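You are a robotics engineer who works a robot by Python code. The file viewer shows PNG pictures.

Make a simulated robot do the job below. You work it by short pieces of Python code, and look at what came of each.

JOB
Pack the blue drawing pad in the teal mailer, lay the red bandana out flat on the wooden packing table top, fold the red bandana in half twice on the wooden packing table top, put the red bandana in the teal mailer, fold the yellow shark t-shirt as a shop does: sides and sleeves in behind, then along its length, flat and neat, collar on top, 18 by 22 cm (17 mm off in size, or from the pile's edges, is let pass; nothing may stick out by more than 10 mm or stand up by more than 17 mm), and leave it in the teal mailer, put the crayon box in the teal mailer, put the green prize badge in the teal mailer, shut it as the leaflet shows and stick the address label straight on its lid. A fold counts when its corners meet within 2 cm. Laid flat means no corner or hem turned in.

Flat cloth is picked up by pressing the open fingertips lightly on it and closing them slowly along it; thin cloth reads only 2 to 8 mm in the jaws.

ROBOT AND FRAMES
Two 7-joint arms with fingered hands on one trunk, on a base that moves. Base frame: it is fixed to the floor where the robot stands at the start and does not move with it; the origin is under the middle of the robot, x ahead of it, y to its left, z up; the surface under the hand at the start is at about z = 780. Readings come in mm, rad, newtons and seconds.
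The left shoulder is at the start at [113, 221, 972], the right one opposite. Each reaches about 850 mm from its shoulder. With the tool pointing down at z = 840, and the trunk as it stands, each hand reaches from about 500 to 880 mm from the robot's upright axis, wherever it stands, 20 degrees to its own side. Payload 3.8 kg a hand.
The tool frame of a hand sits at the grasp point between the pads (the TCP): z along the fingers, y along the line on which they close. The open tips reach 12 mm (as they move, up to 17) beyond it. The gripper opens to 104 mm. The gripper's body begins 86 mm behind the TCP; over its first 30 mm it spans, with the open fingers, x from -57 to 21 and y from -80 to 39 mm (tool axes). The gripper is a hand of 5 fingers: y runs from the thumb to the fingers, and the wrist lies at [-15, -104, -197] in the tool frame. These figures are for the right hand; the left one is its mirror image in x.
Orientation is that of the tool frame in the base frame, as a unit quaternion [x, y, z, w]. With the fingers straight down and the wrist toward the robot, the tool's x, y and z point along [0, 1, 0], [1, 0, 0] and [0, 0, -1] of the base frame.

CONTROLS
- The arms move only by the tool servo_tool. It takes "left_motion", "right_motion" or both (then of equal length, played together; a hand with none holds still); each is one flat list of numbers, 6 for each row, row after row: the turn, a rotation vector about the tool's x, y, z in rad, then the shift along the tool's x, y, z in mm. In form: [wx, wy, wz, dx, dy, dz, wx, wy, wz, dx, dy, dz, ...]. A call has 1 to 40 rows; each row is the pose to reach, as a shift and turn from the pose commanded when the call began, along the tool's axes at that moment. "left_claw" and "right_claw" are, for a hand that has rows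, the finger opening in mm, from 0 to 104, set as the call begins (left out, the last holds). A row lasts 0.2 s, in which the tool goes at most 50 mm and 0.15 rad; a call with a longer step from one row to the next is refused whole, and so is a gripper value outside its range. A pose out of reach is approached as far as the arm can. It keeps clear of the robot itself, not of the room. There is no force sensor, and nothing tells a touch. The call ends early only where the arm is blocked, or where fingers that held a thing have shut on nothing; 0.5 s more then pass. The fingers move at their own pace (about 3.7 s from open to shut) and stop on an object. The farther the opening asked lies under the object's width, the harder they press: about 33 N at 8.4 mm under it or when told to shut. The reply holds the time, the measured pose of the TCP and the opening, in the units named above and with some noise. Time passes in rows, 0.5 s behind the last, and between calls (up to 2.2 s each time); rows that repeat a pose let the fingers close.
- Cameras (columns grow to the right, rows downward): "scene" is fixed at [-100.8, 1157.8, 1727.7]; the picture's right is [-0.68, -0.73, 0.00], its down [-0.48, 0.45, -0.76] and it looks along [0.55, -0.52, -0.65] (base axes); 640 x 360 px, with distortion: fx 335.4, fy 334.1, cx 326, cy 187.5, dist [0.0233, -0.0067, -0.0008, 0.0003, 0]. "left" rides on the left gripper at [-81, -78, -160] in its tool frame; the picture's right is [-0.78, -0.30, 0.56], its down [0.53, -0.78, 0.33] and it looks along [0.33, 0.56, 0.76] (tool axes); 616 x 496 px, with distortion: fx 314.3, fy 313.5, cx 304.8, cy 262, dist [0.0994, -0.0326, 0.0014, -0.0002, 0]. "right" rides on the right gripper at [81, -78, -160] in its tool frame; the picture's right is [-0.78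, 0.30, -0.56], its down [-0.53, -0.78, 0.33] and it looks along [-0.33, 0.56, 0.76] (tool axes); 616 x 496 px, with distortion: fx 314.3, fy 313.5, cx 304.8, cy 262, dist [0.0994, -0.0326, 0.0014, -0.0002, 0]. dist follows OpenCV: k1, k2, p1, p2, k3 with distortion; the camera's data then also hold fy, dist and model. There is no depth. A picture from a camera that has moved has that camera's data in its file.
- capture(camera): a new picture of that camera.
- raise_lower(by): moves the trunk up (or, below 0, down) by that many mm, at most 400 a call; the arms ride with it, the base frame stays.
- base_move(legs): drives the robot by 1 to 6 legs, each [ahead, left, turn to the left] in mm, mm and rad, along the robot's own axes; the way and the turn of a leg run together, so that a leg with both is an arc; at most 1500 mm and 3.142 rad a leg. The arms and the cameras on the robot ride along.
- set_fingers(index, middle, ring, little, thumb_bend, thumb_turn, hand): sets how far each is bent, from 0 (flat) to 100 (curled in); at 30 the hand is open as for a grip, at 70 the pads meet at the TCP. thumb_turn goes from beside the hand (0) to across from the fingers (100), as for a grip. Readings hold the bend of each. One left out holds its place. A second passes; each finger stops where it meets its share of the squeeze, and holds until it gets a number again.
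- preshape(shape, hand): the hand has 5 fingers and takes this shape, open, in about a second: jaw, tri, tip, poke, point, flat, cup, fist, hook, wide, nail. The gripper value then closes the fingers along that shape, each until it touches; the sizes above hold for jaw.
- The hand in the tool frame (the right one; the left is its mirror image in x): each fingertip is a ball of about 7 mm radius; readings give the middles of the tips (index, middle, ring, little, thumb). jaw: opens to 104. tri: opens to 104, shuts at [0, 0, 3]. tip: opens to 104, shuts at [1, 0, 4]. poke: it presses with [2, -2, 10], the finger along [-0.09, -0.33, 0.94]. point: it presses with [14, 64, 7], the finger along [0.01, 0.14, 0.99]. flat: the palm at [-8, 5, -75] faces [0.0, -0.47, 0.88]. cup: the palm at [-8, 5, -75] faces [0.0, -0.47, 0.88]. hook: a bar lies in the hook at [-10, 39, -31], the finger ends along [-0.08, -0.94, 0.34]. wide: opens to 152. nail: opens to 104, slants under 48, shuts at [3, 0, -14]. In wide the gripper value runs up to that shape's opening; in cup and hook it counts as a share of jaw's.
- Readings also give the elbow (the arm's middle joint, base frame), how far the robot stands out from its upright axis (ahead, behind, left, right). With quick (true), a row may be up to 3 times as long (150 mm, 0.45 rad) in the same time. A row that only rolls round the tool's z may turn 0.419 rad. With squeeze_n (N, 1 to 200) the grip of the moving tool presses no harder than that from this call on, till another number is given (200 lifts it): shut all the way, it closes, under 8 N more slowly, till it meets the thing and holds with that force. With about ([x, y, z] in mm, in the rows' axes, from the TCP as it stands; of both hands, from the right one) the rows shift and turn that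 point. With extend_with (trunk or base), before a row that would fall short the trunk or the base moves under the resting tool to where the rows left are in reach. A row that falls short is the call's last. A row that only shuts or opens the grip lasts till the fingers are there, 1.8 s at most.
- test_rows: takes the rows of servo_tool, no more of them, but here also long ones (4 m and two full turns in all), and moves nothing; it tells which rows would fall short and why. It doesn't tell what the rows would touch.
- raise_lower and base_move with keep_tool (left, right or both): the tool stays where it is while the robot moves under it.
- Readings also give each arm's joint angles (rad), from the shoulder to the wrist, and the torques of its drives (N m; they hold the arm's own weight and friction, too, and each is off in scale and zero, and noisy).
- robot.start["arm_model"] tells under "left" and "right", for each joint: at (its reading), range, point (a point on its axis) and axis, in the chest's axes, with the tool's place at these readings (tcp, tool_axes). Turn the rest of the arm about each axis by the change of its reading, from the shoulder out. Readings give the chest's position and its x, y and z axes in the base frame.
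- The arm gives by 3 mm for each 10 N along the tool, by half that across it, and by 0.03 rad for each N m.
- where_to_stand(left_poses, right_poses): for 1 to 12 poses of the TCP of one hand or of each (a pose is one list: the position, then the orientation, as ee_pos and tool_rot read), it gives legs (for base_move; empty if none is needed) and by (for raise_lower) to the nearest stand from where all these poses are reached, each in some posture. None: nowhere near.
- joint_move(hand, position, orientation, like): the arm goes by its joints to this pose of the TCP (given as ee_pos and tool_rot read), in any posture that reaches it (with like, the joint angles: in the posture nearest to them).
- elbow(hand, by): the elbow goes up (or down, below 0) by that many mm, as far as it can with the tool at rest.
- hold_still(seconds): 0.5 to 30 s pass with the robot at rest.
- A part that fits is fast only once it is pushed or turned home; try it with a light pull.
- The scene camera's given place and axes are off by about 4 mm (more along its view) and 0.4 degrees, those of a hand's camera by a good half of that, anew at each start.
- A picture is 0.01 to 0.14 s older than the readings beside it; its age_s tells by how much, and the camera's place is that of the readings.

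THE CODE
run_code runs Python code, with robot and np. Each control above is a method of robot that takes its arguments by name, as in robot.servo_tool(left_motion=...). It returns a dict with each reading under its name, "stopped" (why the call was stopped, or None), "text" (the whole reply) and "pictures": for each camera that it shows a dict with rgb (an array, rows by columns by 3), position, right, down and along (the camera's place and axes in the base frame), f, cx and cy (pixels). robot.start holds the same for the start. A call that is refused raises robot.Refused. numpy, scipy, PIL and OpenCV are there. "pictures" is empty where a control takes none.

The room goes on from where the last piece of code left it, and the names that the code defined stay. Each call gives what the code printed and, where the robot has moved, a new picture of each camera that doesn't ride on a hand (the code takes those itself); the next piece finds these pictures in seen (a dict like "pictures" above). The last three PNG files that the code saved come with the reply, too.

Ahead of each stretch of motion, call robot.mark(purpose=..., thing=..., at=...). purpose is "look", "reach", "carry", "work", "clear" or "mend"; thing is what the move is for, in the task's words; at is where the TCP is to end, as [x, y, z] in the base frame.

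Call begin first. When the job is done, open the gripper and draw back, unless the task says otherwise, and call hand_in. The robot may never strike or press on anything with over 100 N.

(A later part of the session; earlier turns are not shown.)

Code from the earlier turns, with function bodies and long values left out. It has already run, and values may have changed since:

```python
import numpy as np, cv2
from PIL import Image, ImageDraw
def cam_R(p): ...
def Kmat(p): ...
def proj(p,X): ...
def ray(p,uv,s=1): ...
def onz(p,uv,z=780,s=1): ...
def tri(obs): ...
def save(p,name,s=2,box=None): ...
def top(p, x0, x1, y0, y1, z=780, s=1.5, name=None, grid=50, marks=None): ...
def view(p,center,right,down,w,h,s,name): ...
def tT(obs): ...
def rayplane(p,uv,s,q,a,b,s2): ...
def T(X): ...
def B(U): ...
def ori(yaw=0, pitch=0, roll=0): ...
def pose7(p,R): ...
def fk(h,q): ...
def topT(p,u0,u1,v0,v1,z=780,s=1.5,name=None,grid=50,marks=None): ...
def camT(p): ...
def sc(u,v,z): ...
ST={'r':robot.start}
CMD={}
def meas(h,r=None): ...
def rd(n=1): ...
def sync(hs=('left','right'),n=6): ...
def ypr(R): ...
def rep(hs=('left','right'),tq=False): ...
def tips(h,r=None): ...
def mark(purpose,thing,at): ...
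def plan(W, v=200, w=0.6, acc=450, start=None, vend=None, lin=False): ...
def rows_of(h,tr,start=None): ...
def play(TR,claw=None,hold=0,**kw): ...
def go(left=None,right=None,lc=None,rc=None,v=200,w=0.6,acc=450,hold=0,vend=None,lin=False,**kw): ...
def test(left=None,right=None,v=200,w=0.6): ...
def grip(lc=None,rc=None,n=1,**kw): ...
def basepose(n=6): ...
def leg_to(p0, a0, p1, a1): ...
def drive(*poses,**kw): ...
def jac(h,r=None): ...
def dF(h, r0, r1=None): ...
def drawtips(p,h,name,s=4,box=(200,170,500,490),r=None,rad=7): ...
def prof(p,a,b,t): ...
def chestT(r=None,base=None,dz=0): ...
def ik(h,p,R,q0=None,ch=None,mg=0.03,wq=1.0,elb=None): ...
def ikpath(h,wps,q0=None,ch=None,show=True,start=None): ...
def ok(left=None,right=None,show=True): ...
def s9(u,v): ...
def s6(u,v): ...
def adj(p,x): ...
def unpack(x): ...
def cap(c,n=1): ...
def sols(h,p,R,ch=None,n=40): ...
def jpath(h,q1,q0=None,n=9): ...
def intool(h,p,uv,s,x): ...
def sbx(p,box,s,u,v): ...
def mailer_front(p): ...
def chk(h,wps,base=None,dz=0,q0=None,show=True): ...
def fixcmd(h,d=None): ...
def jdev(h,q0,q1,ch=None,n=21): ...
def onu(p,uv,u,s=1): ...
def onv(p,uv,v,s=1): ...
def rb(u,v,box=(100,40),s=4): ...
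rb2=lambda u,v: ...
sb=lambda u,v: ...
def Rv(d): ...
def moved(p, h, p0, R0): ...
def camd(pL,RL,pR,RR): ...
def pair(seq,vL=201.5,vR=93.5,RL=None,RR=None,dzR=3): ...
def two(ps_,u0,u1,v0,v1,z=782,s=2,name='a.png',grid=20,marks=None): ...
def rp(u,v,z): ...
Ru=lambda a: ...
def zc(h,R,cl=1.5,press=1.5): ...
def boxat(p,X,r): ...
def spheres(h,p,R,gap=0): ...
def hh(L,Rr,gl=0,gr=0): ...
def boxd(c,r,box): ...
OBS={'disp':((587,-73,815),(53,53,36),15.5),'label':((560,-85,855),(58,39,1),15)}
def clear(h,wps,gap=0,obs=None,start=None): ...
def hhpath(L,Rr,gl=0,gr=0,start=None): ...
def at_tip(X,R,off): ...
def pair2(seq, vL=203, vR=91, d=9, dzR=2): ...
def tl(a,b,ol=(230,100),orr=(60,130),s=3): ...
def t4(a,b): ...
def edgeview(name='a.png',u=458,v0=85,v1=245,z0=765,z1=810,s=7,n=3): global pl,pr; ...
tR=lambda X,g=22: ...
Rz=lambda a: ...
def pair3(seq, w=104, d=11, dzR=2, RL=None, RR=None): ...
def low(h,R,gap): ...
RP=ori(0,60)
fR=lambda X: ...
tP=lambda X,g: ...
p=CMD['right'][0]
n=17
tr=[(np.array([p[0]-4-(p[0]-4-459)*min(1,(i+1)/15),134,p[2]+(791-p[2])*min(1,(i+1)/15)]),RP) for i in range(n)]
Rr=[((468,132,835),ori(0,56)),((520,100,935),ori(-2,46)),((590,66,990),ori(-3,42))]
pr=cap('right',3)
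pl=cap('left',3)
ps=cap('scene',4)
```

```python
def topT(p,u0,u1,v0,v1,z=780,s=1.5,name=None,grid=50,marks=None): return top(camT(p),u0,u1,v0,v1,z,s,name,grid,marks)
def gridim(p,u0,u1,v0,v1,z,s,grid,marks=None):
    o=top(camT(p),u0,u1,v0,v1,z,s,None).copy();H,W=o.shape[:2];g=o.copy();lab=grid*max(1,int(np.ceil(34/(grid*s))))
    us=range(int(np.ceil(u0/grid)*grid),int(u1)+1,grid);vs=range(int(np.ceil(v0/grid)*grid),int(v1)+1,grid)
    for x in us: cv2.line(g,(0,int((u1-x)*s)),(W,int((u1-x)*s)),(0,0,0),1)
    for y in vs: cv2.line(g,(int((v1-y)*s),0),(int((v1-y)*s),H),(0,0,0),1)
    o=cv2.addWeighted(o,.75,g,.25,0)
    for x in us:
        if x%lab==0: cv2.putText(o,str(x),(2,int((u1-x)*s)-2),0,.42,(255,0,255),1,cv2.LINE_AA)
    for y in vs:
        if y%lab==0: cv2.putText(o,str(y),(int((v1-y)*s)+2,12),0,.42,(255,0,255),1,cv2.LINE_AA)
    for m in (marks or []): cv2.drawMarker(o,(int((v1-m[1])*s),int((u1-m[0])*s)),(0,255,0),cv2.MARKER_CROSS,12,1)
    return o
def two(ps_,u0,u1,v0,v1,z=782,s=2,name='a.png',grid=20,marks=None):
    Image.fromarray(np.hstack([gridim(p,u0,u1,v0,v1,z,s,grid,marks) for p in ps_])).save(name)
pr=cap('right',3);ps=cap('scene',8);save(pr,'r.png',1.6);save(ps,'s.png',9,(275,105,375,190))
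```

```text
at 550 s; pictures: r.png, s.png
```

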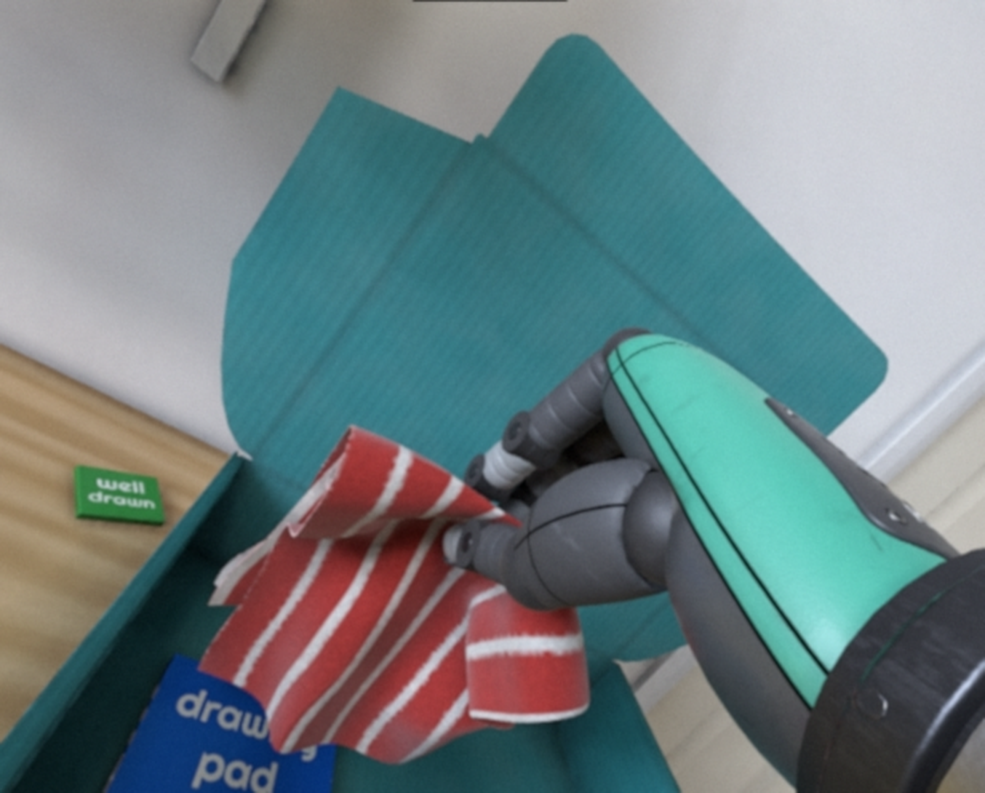

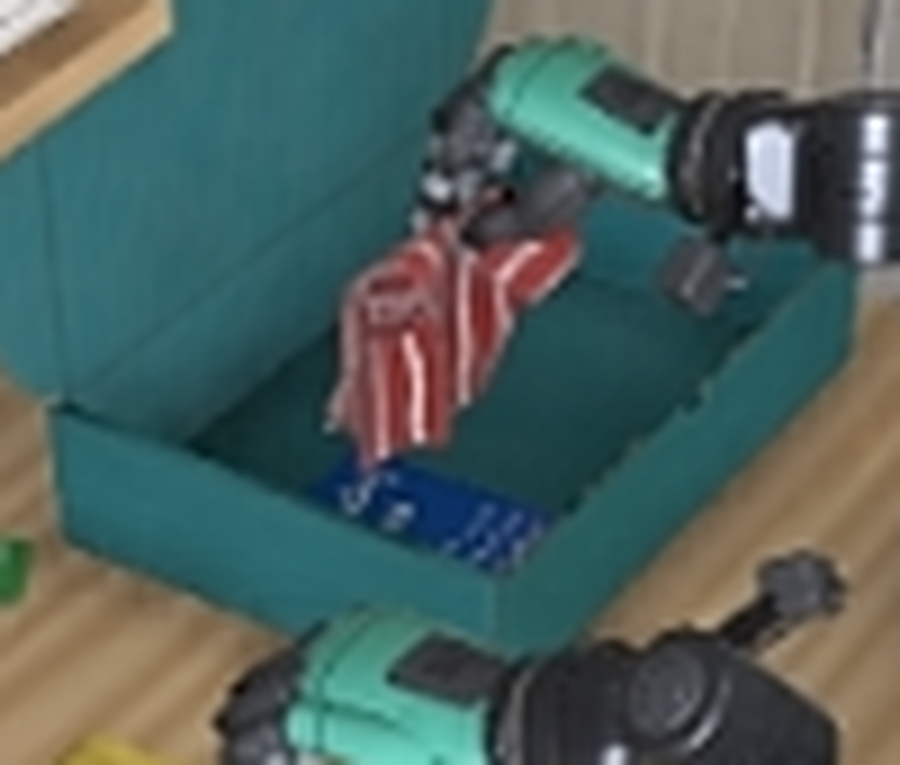

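```python
OBS['mailer']=None;del OBS['mailer']
def mailer_obs(c,ang):
    R=Rz(ang);c=np.array([c[0],c[1],0.]);o={}
    o['front']=(c+R@[-129,0,823.5],(3,187.5,43.5),ang);o['back']=(c+R@[129,0,990],(3,187.5,210),ang)
    o['wl']=(c+R@[0,181,823.5],(131,6.5,43.5),ang);o['wr']=(c+R@[0,-181,823.5],(131,6.5,43.5),ang)
    return o
MO=mailer_obs((907,-40),-3.3)
Rr=[((945,62,960),ori(-3,42)),((972,60,900),ori(-3,42)),((940,62,850),ori(-3,34)),((888,65,822),ori(-3,18))]
print(clear('right',Rr,0,MO),clear('right',Rr[-1:],30,MO,start={'right':Rr[-1]}));assert ok(None,Rr)
mark('carry','red bandana',Rr[-1][0])
go(None,Rr,v=110);rep(['right'])
pr=cap('right',3);ps=cap('scene',8);save(pr,'r.png',1.6);save(ps,'s.png',9,(275,105,375,190))
```

```text
{'front': (16, 8), 'back': (52, 16), 'wl': (46, 0), 'wr': (225, 4)} {'front': (16, 8), 'back': (118, 18), 'wl': (52, 8), 'wr': (225, 4)}
t=553.2 stop=None base [195.6 152.4] 0.1 chest z 986.1
  right [888.   64.9 821.3] err [-0.  -0.1 -0.7] ypr [-2.8 18.1  0. ] dR 0.2 gap 0.0 elbow [ 558.8 -222.5  934.2]
at 553 s; pictures: scene, r.png, s.png
```

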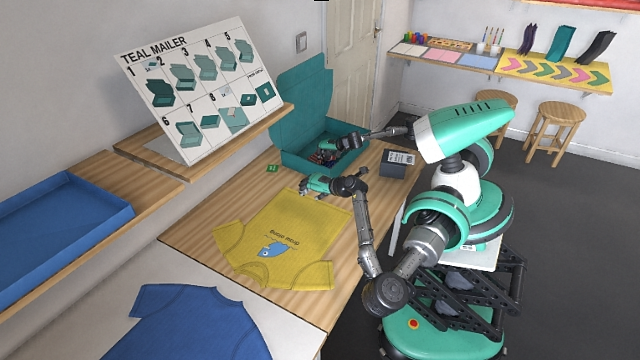

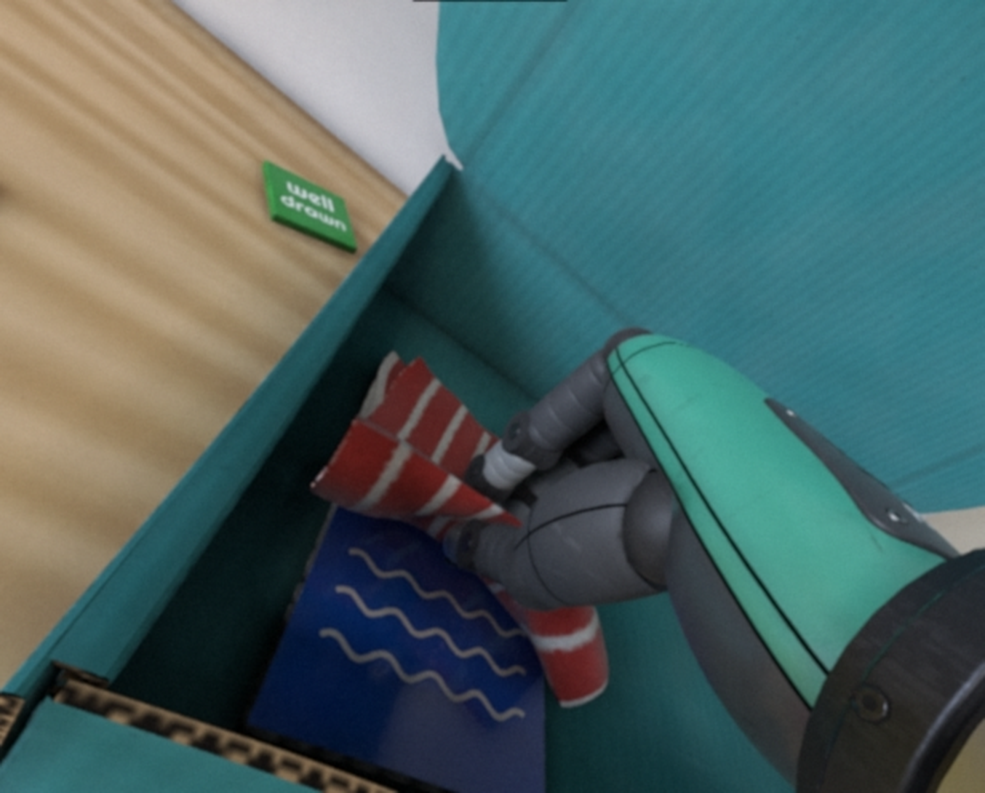

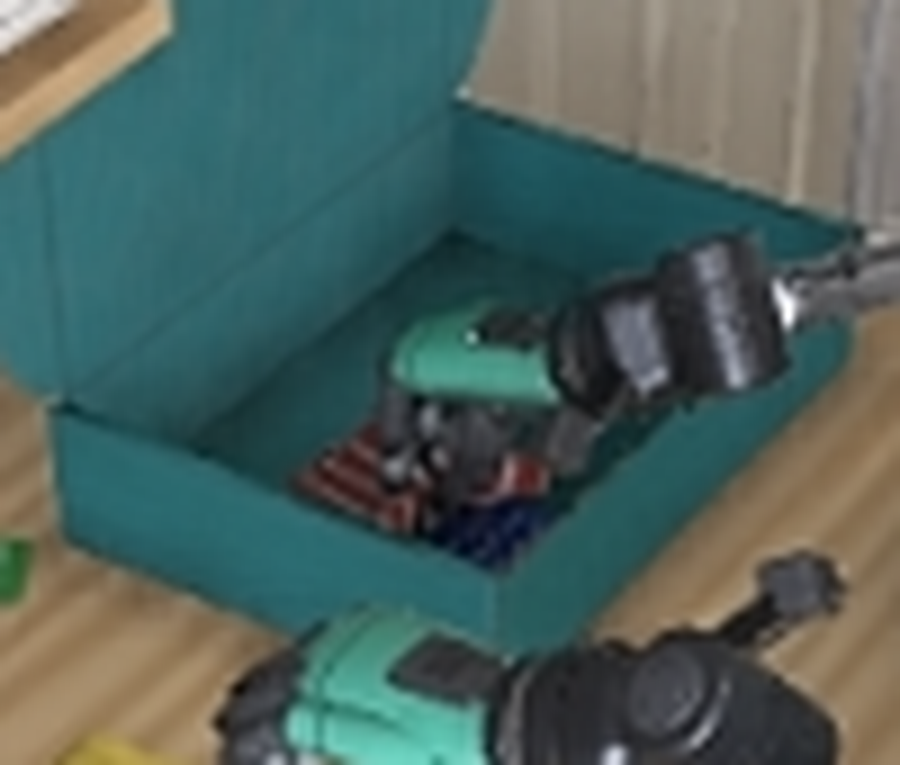

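```python
RE=ori(-3,18)
go(None,[((883,65,817),RE)],v=30)
mark('clear','red bandana',(850,20,930))
grip(rc=40,n=1)
Rr=[((880,65,860),RE),((868,55,905),ori(-3,14)),((850,20,930),ori(-3,10))];assert ok(None,Rr)
go(None,Rr,v=110);rep(['right'])
pr=cap('right',3);ps=cap('scene',8);save(pr,'r.png',1.6);save(ps,'s.png',9,(275,105,375,190));two([pr],780,1040,-60,170,795,3,'a.png',20)
```

```text
t=558.1 stop=None base [195.6 152.4] 0.1 chest z 985.3
  right [850.3  19.7 928.7] err [ 0.3 -0.3 -1.3] ypr [-2.8 10.   0.2] dR 0.3 gap 40.7 elbow [ 546.8 -243.8  978.7]
at 558 s; pictures: scene, r.png, s.png, a.png
```

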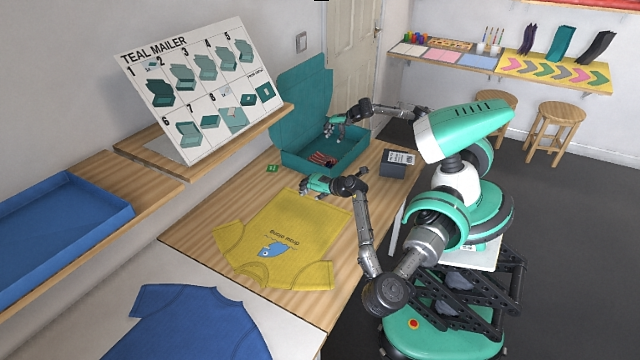

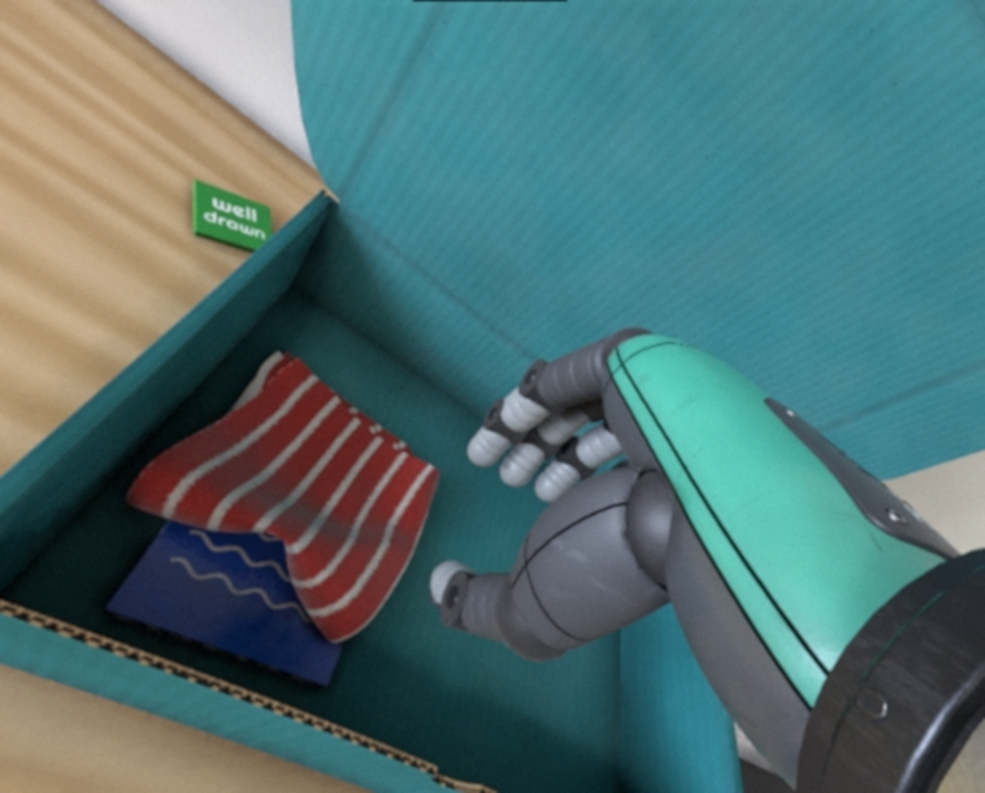

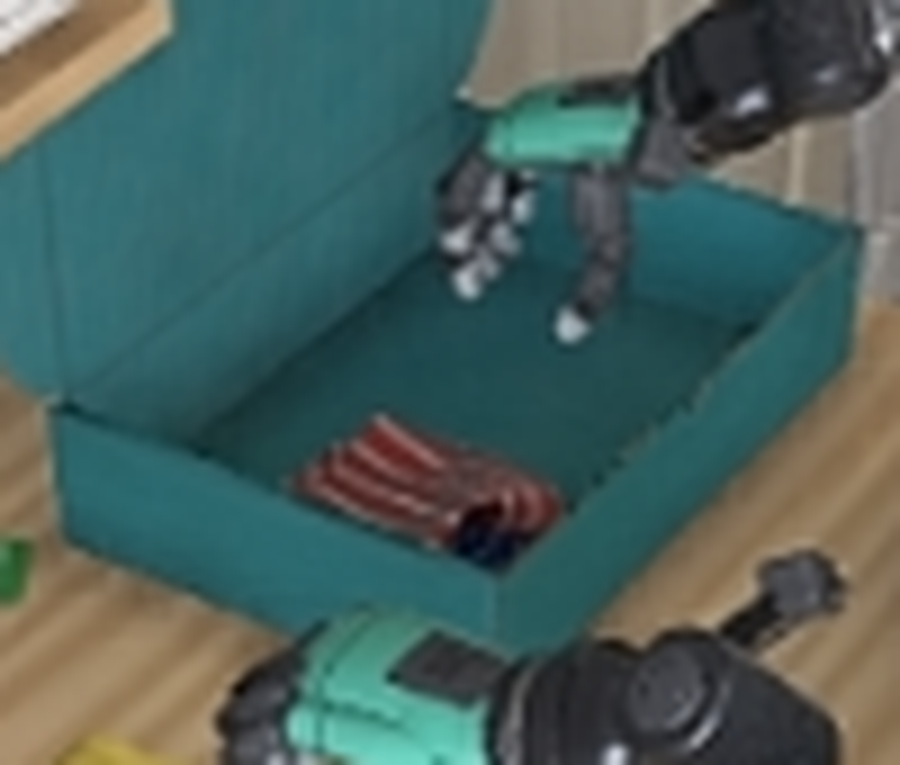

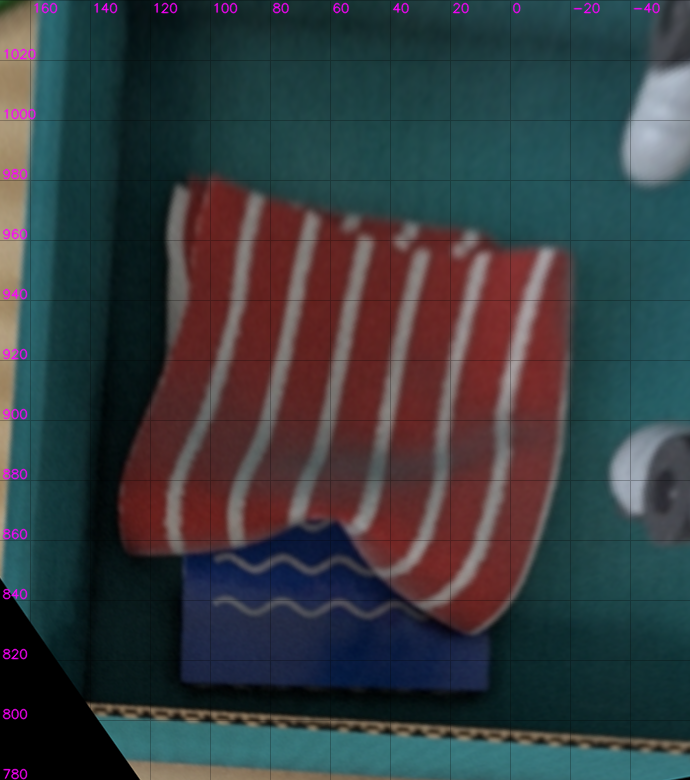

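```python
RH=ori(-2,4)
mark('work','teal mailer',(660,25,851))
Rr=[((790,25,905),ori(-2,6)),((771,25,875),RH),((770,25,851),RH)]
print(clear('right',Rr,40,{**MO,**OBS}),clear('right',[((655,25,851),RH)],40,OBS,start={'right':Rr[-1]}));assert ok(None,Rr+[((655,25,851),RH)])
go(None,Rr,v=120)
go(None,[((700,25,851),RH)],v=60);rep(['right'])
pr=cap('right',2);ps=cap('scene',6);two([pr,ps],640,1060,-260,200,867,1.4,'a.png',20);save(pr,'r.png',1.6)
```

```text
{'front': (5, 12), 'back': (154, 22), 'wl': (102, 13), 'wr': (183, 24), 'disp': (100, 11), 'label': (123, 11)} {'disp': (26, 9), 'label': (51, 10)}
t=561.9 stop=None base [195.6 152.4] 0.1 chest z 987.0
  right [700.3  24.8 850. ] err [ 0.3 -0.2 -1. ] ypr [-2.   3.9 -0. ] dR 0.1 gap 40.5 elbow [ 501.7 -293.3  951.9]
at 562 s; pictures: scene, a.png, r.png
```

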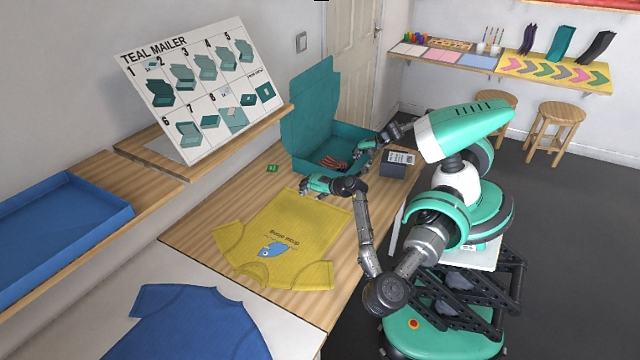

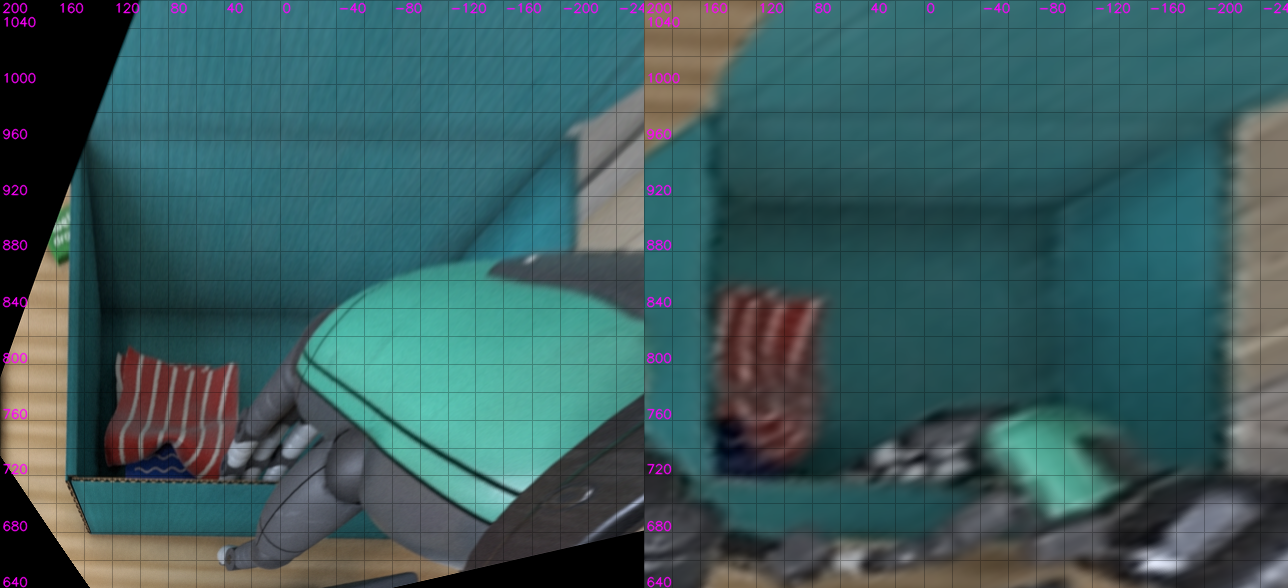

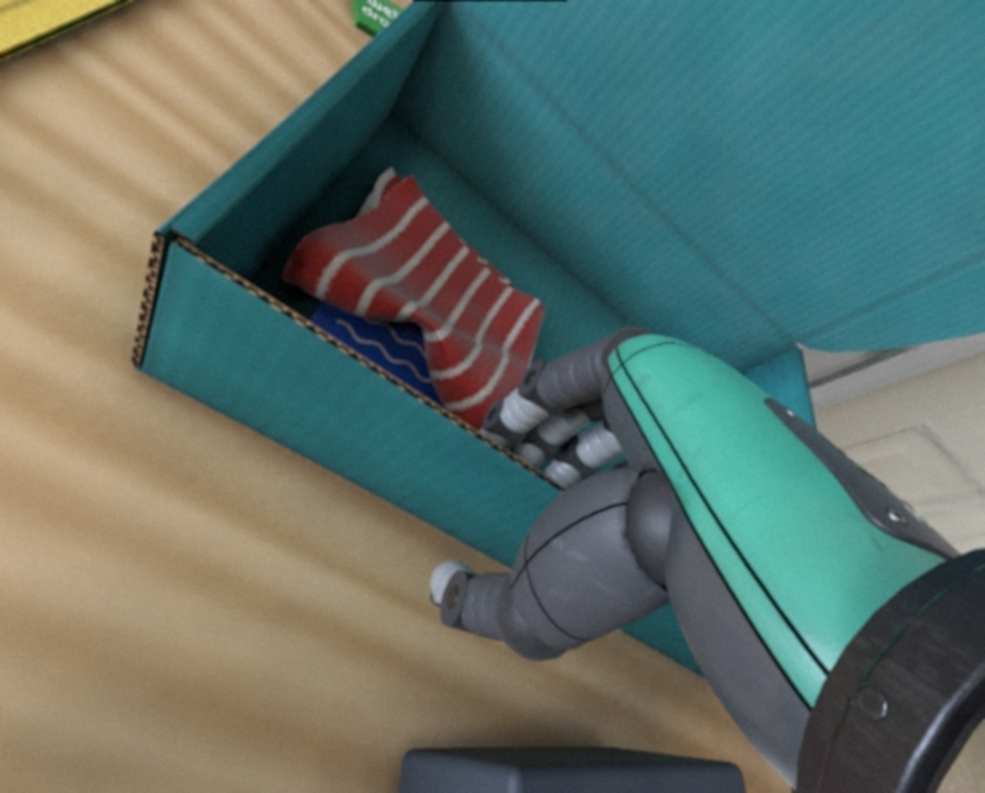

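```python
ps=cap('scene',3); pr=cap('right',2); pl=cap('left',2)
save(ps,'s.png',2); save(pr,'r.png',1.5); save(pl,'l.png',1.5)
rep()
```

```text
t=561.9 stop=None base [195.6 152.4] 0.1 chest z 987.0
  left [731.3 388.7 930.4] err [ 0.3 -0.1 -0.5] ypr [-5.2 25.1 -0.1] dR 0.1 gap 28.6 elbow [351.4 660.5 969.2]
  right [700.3  24.8 850. ] err [ 0.3 -0.2 -1. ] ypr [-2.   3.9 -0. ] dR 0.1 gap 40.5 elbow [ 501.7 -293.3  951.9]
at 562 s; pictures: s.png, r.png, l.png
```

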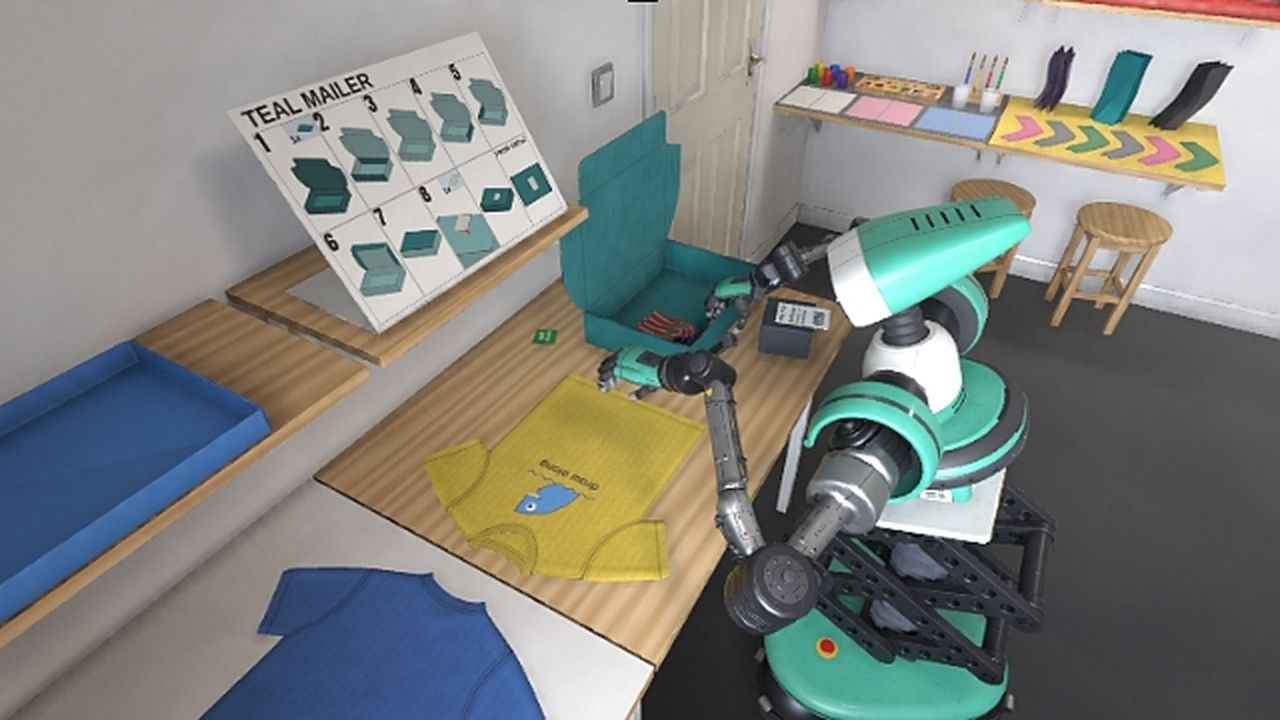

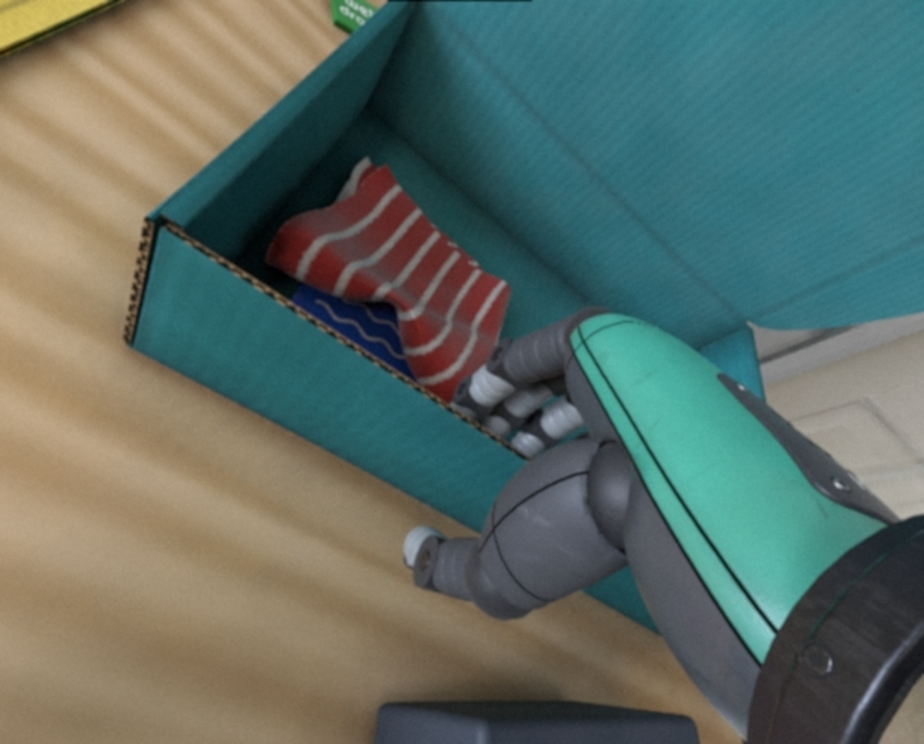

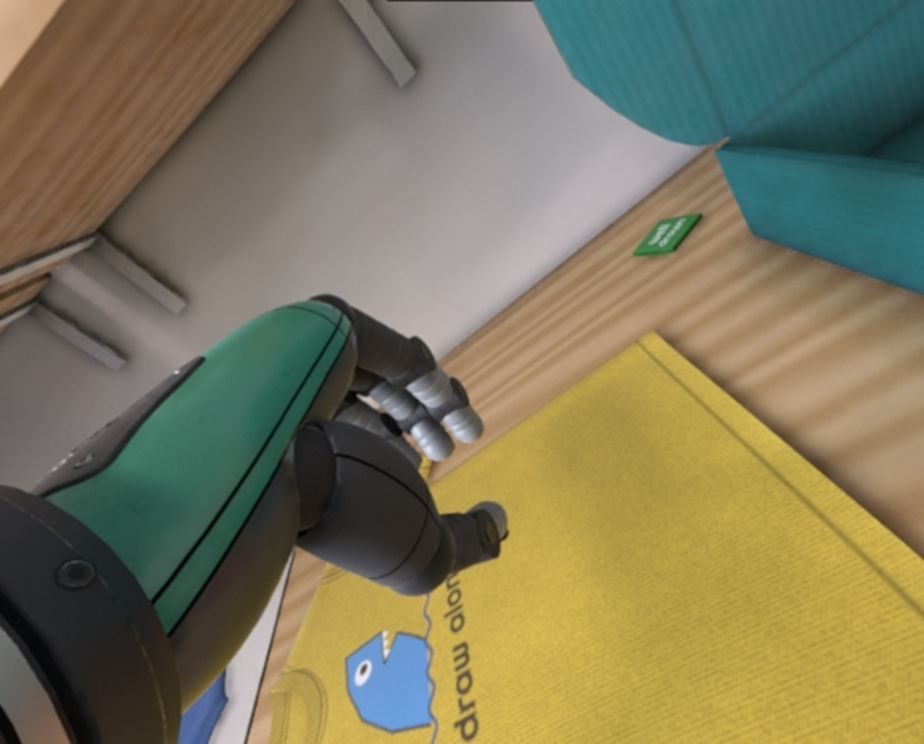

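```python
topT(ps,480,1100,220,760,z=785,s=1.6,name='a.png',grid=50)
topT(pl,560,1100,220,760,z=785,s=1.6,name='b.png',grid=50)
R=ori(-2,4)
W=[((664,25,851),R)]
print(ok(right=W))
print(clear('right',W+[((672,25,870),R),((680,40,915),R)],gap=40))
print(CMD['right'][0], ST['r'].keys())
```

```text
True
{'disp': (28, 10), 'label': (53, 10)}
[700.  25. 851.] dict_keys(['stopped', 'text', 'clock', 'left_ee_pos', 'left_tool_rot', 'left_finger_gap', 'left_shape', 'left_bend', 'left_fingertips', 'left_joint angles', 'left_joint torques', 'left_elbow', 'right_ee_pos', 'right_tool_rot', 'right_finger_gap', 'right_shape', 'right_bend', 'right_fingertips', 'right_joint angles', 'right_joint torques', 'right_elbow', "right joints allow a turn about the tool's z of", 'trunk travel left (down, up)', 'robot x, y, heading', 'stands out', 'chest position', 'chest axes', 'pictures'])
at 562 s; pictures: scene, a.png, b.png
```

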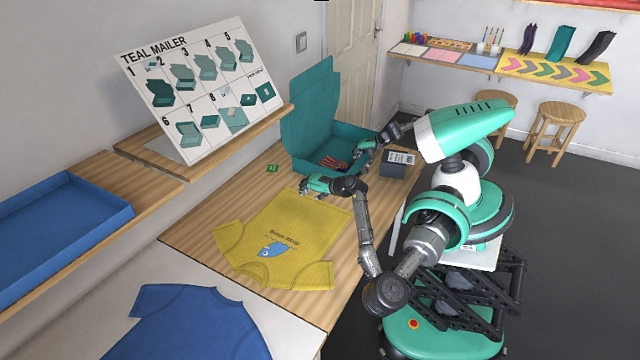

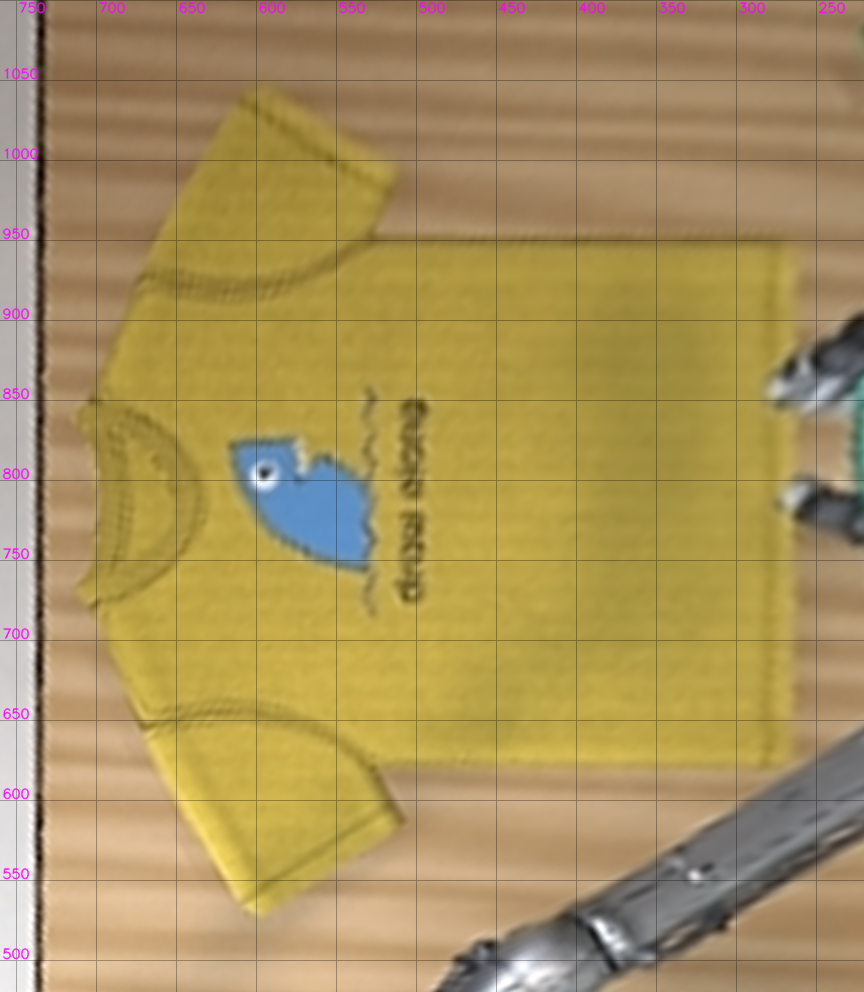

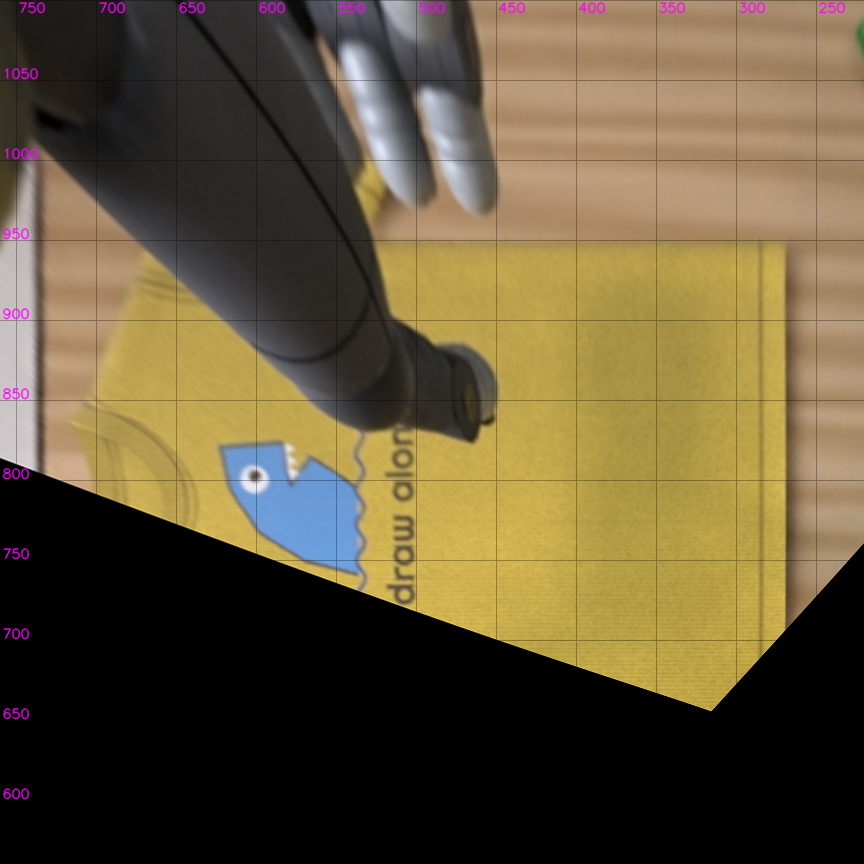

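```python
R=ori(-2,4)
mark('work','teal mailer',(665,25,851))
go(right=[((665,25,851),R)],v=60)
mark('clear','teal mailer',(700,60,925))
go(right=[((673,25,862),R),((678,28,895),R),((700,60,925),ori(-2,10))],v=150)
rep()
ps=cap('scene',3); pr=cap('right',2); pl=cap('left',2)
save(pr,'r.png',1.5); 
two([ps,pr],600,1000,-260,200,z=867,s=1.5,name='a.png',grid=50)
```

```text
t=564.6 stop=None base [195.6 152.4] 0.1 chest z 985.9
  left [731.3 388.6 930.3] err [ 0.3 -0.2 -0.6] ypr [-5.2 25.1 -0.1] dR 0.1 gap 28.6 elbow [351.4 660.5 967.9]
  right [700.   59.8 924.1] err [ 0.  -0.2 -0.9] ypr [-2.   9.8  0.1] dR 0.2 gap 40.0 elbow [ 535.8 -259.2  987.9]
at 565 s; pictures: scene, r.png, a.png
```

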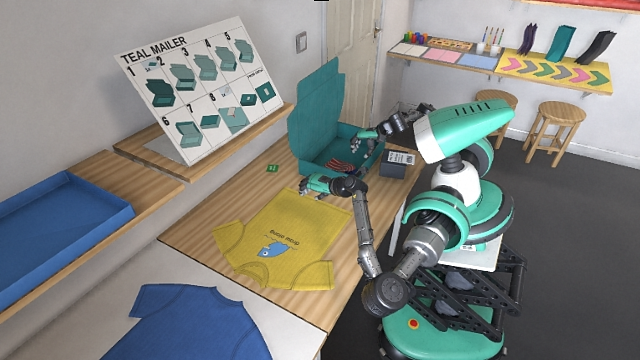

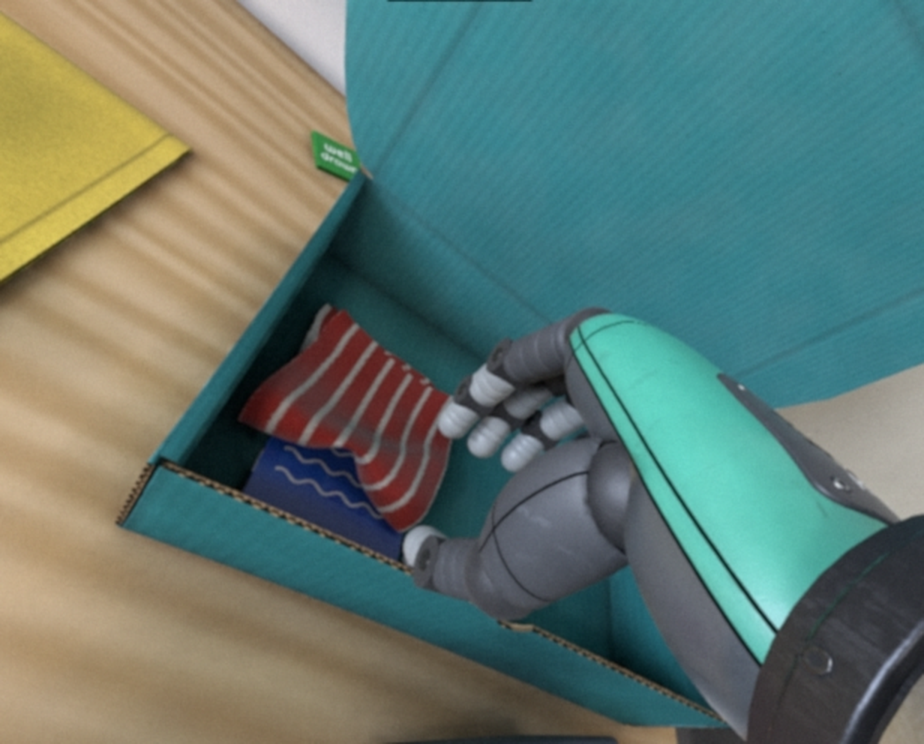

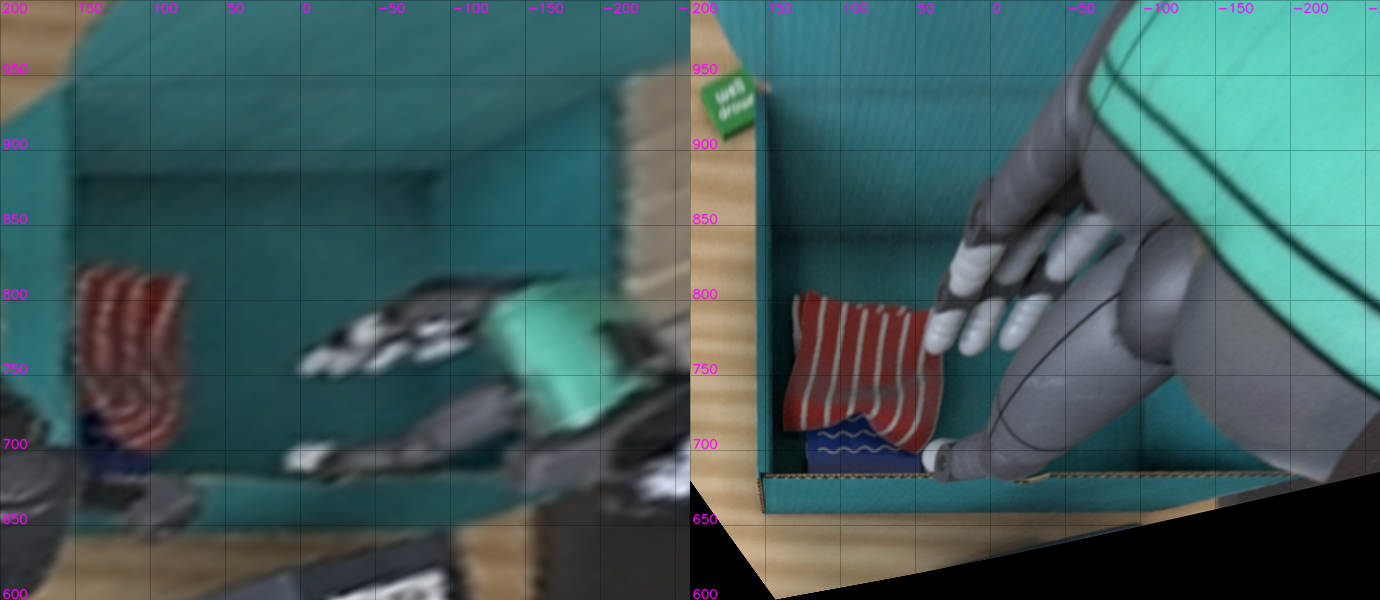

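```python
MO=mailer_obs((812,-32.5),0)
r=ST['r'];print(r['trunk travel left (down, up)'],r['stands out'],r['chest position'],r['chest axes'])
for bu in (-40,-60,-80,-100):
    for h,v in (('left',655),('right',294)):
        W=[((692,v,830),ori(0,0)),((692,v,788),ori(0,0)),((685,v,880),ori(0,10)),((660,v,970),ori(0,20)),((560,v,1060),ori(0,30)),((445,v,1110),ori(0,35)),((445,v,1000),ori(0,25)),((450,v,900),ori(0,15)),((600,v,860),ori(0,0)),((700,v,805),ori(0,-12))]
        chk(h,W,base=(bu,475,0))
```

```text
[-77.0, 380.0] [580.0, 390.0, 580.0, 470.0] [214.2, 225.0, 985.9] [[0.8865, 0.2834, -0.3658], [-0.3046, 0.9525, 0.0], [0.3484, 0.1114, 0.9307]]
left (-40, 475, 0) [0.0, 0.0, 0.0, 0.0, 0.0, 0.0, 6.3, 14.9, 0.0, 0.0] [1.87, 0.49, -1.26, 1.04, 1.16, -1.39, 0.52] [344.6 805.4 960.1]
right (-40, 475, 0) [0.0, 0.0, 0.0, 0.0, 0.0, 0.0, 5.6, 14.1, 0.0, 0.0] [1.79, 0.45, -1.1, 1.04, 1.03, -1.45, 0.49] [347.  147.5 942.2]
left (-60, 475, 0) [0.0, 0.0, 0.0, 0.0, 0.0, 0.0, 0.0, 0.0, 0.0, 0.0] [1.75, 0.33, -0.91, 0.87, 0.86, -1.47, 0.37] [335.6 766.3 934.7]
right (-60, 475, 0) [0.0, 0.0, 0.0, 0.0, 0.0, 0.0, 0.0, 0.0, 0.0, 0.0] [1.88, 0.39, -1.22, 0.87, 1.12, -1.37, 0.44] [334.8 166.4 962. ]
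left (-80, 475, 0) [0.0, 0.0, 0.0, 0.0, 0.0, 0.0, 0.0, 0.0, 0.0, 0.0] [1.82, 0.23, -0.91, 0.64, 0.86, -1.4, 0.28] [323.4 737.5 953.5]
right (-80, 475, 0) [0.0, 0.0, 0.0, 0.0, 0.0, 0.0, 0.0, 0.0, 0.0, 0.0] [1.91, 0.27, -1.21, 0.63, 1.12, -1.33, 0.34] [322.9 200.  970.8]
left (-100, 475, 0) [0.0, 0.0, 0.0, 0.0, 0.0, 0.0, 0.0, 0.0, 0.0, 3.6] [1.94, 0.03, -0.68, 0.19, 0.65, -1.28, 0.1] [306.4 682.4 993.6]
right (-100, 475, 0) [0.0, 0.0, 0.0, 0.0, 0.0, 0.0, 0.0, 0.0, 0.0, 3.9] [1.97, 0.04, -1.06, 0.2, 1.01, -1.25, 0.13] [306.1 263.2 993.4]
at 565 s; pictures: none, as the robot has not moved
```

```python
mark('reach','yellow shark t-shirt',(692,655,825))
drive((-65,475,0))
rep()
L=[((600,675,895),ori(0,12)),((688,655,828),ori(0,0))]
Rr=[((590,325,895),ori(0,8)),((688,296,831),ori(0,0))]
print(ok(L,Rr),hhpath(L,Rr,64,64))
go(L,Rr,lc=64,rc=64,v=220)
rep()
for h in ('left','right'):
    p,R=meas(h)[:2];print(h,np.round((tips(h)-p)@R,1).tolist())
ps=cap('scene',3); pr=cap('right',2); pl=cap('left',2)
save(pr,'r.png',1.3);save(pl,'l.png',1.3)
two([pl,pr],500,1000,230,740,z=785,s=1.4,name='a.png',grid=50)
```

```text
t=567.9 stop=None base [-64.3 471.1] 0.1 chest z 986.0
  left [471.3 712.5 930.5] err [0. 0. 0.] ypr [-5.2 25.2 -0. ] dR 0.0 gap 28.6 elbow [ 91.6 984.7 967.8]
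  right [440.2 384.1 924.3] err [0. 0. 0.] ypr [-1.9  9.9  0. ] dR 0.0 gap 40.0 elbow [275.4  64.1 987.8]
True (126.9, (0, 0))
t=570.2 stop=None base [-64.3 470.8] 0.1 chest z 985.3
  left [687.8 653.6 827.4] err [-0.2 -1.4 -0.6] ypr [-0.2 -0.2 -0.1] dR 0.3 gap 62.0 elbow [311.1 810.7 905.9]
  right [688.4 295.3 830.4] err [ 0.4 -0.7 -0.6] ypr [0.3 0.1 0.3] dR 0.4 gap 63.6 elbow [307.8 112.7 953.9]
left [[-6.0, 38.4, 5.4], [11.1, 39.1, 4.0], [27.5, 39.7, -0.3], [42.8, 42.3, -13.2], [1.1, -40.6, 2.8]]
right [[6.2, 39.1, 3.5], [-10.8, 38.7, 3.6], [-27.7, 38.9, 0.1], [-42.8, 41.1, -12.2], [-0.3, -40.1, 2.6]]
at 570 s; pictures: scene, r.png, l.png, a.png
```

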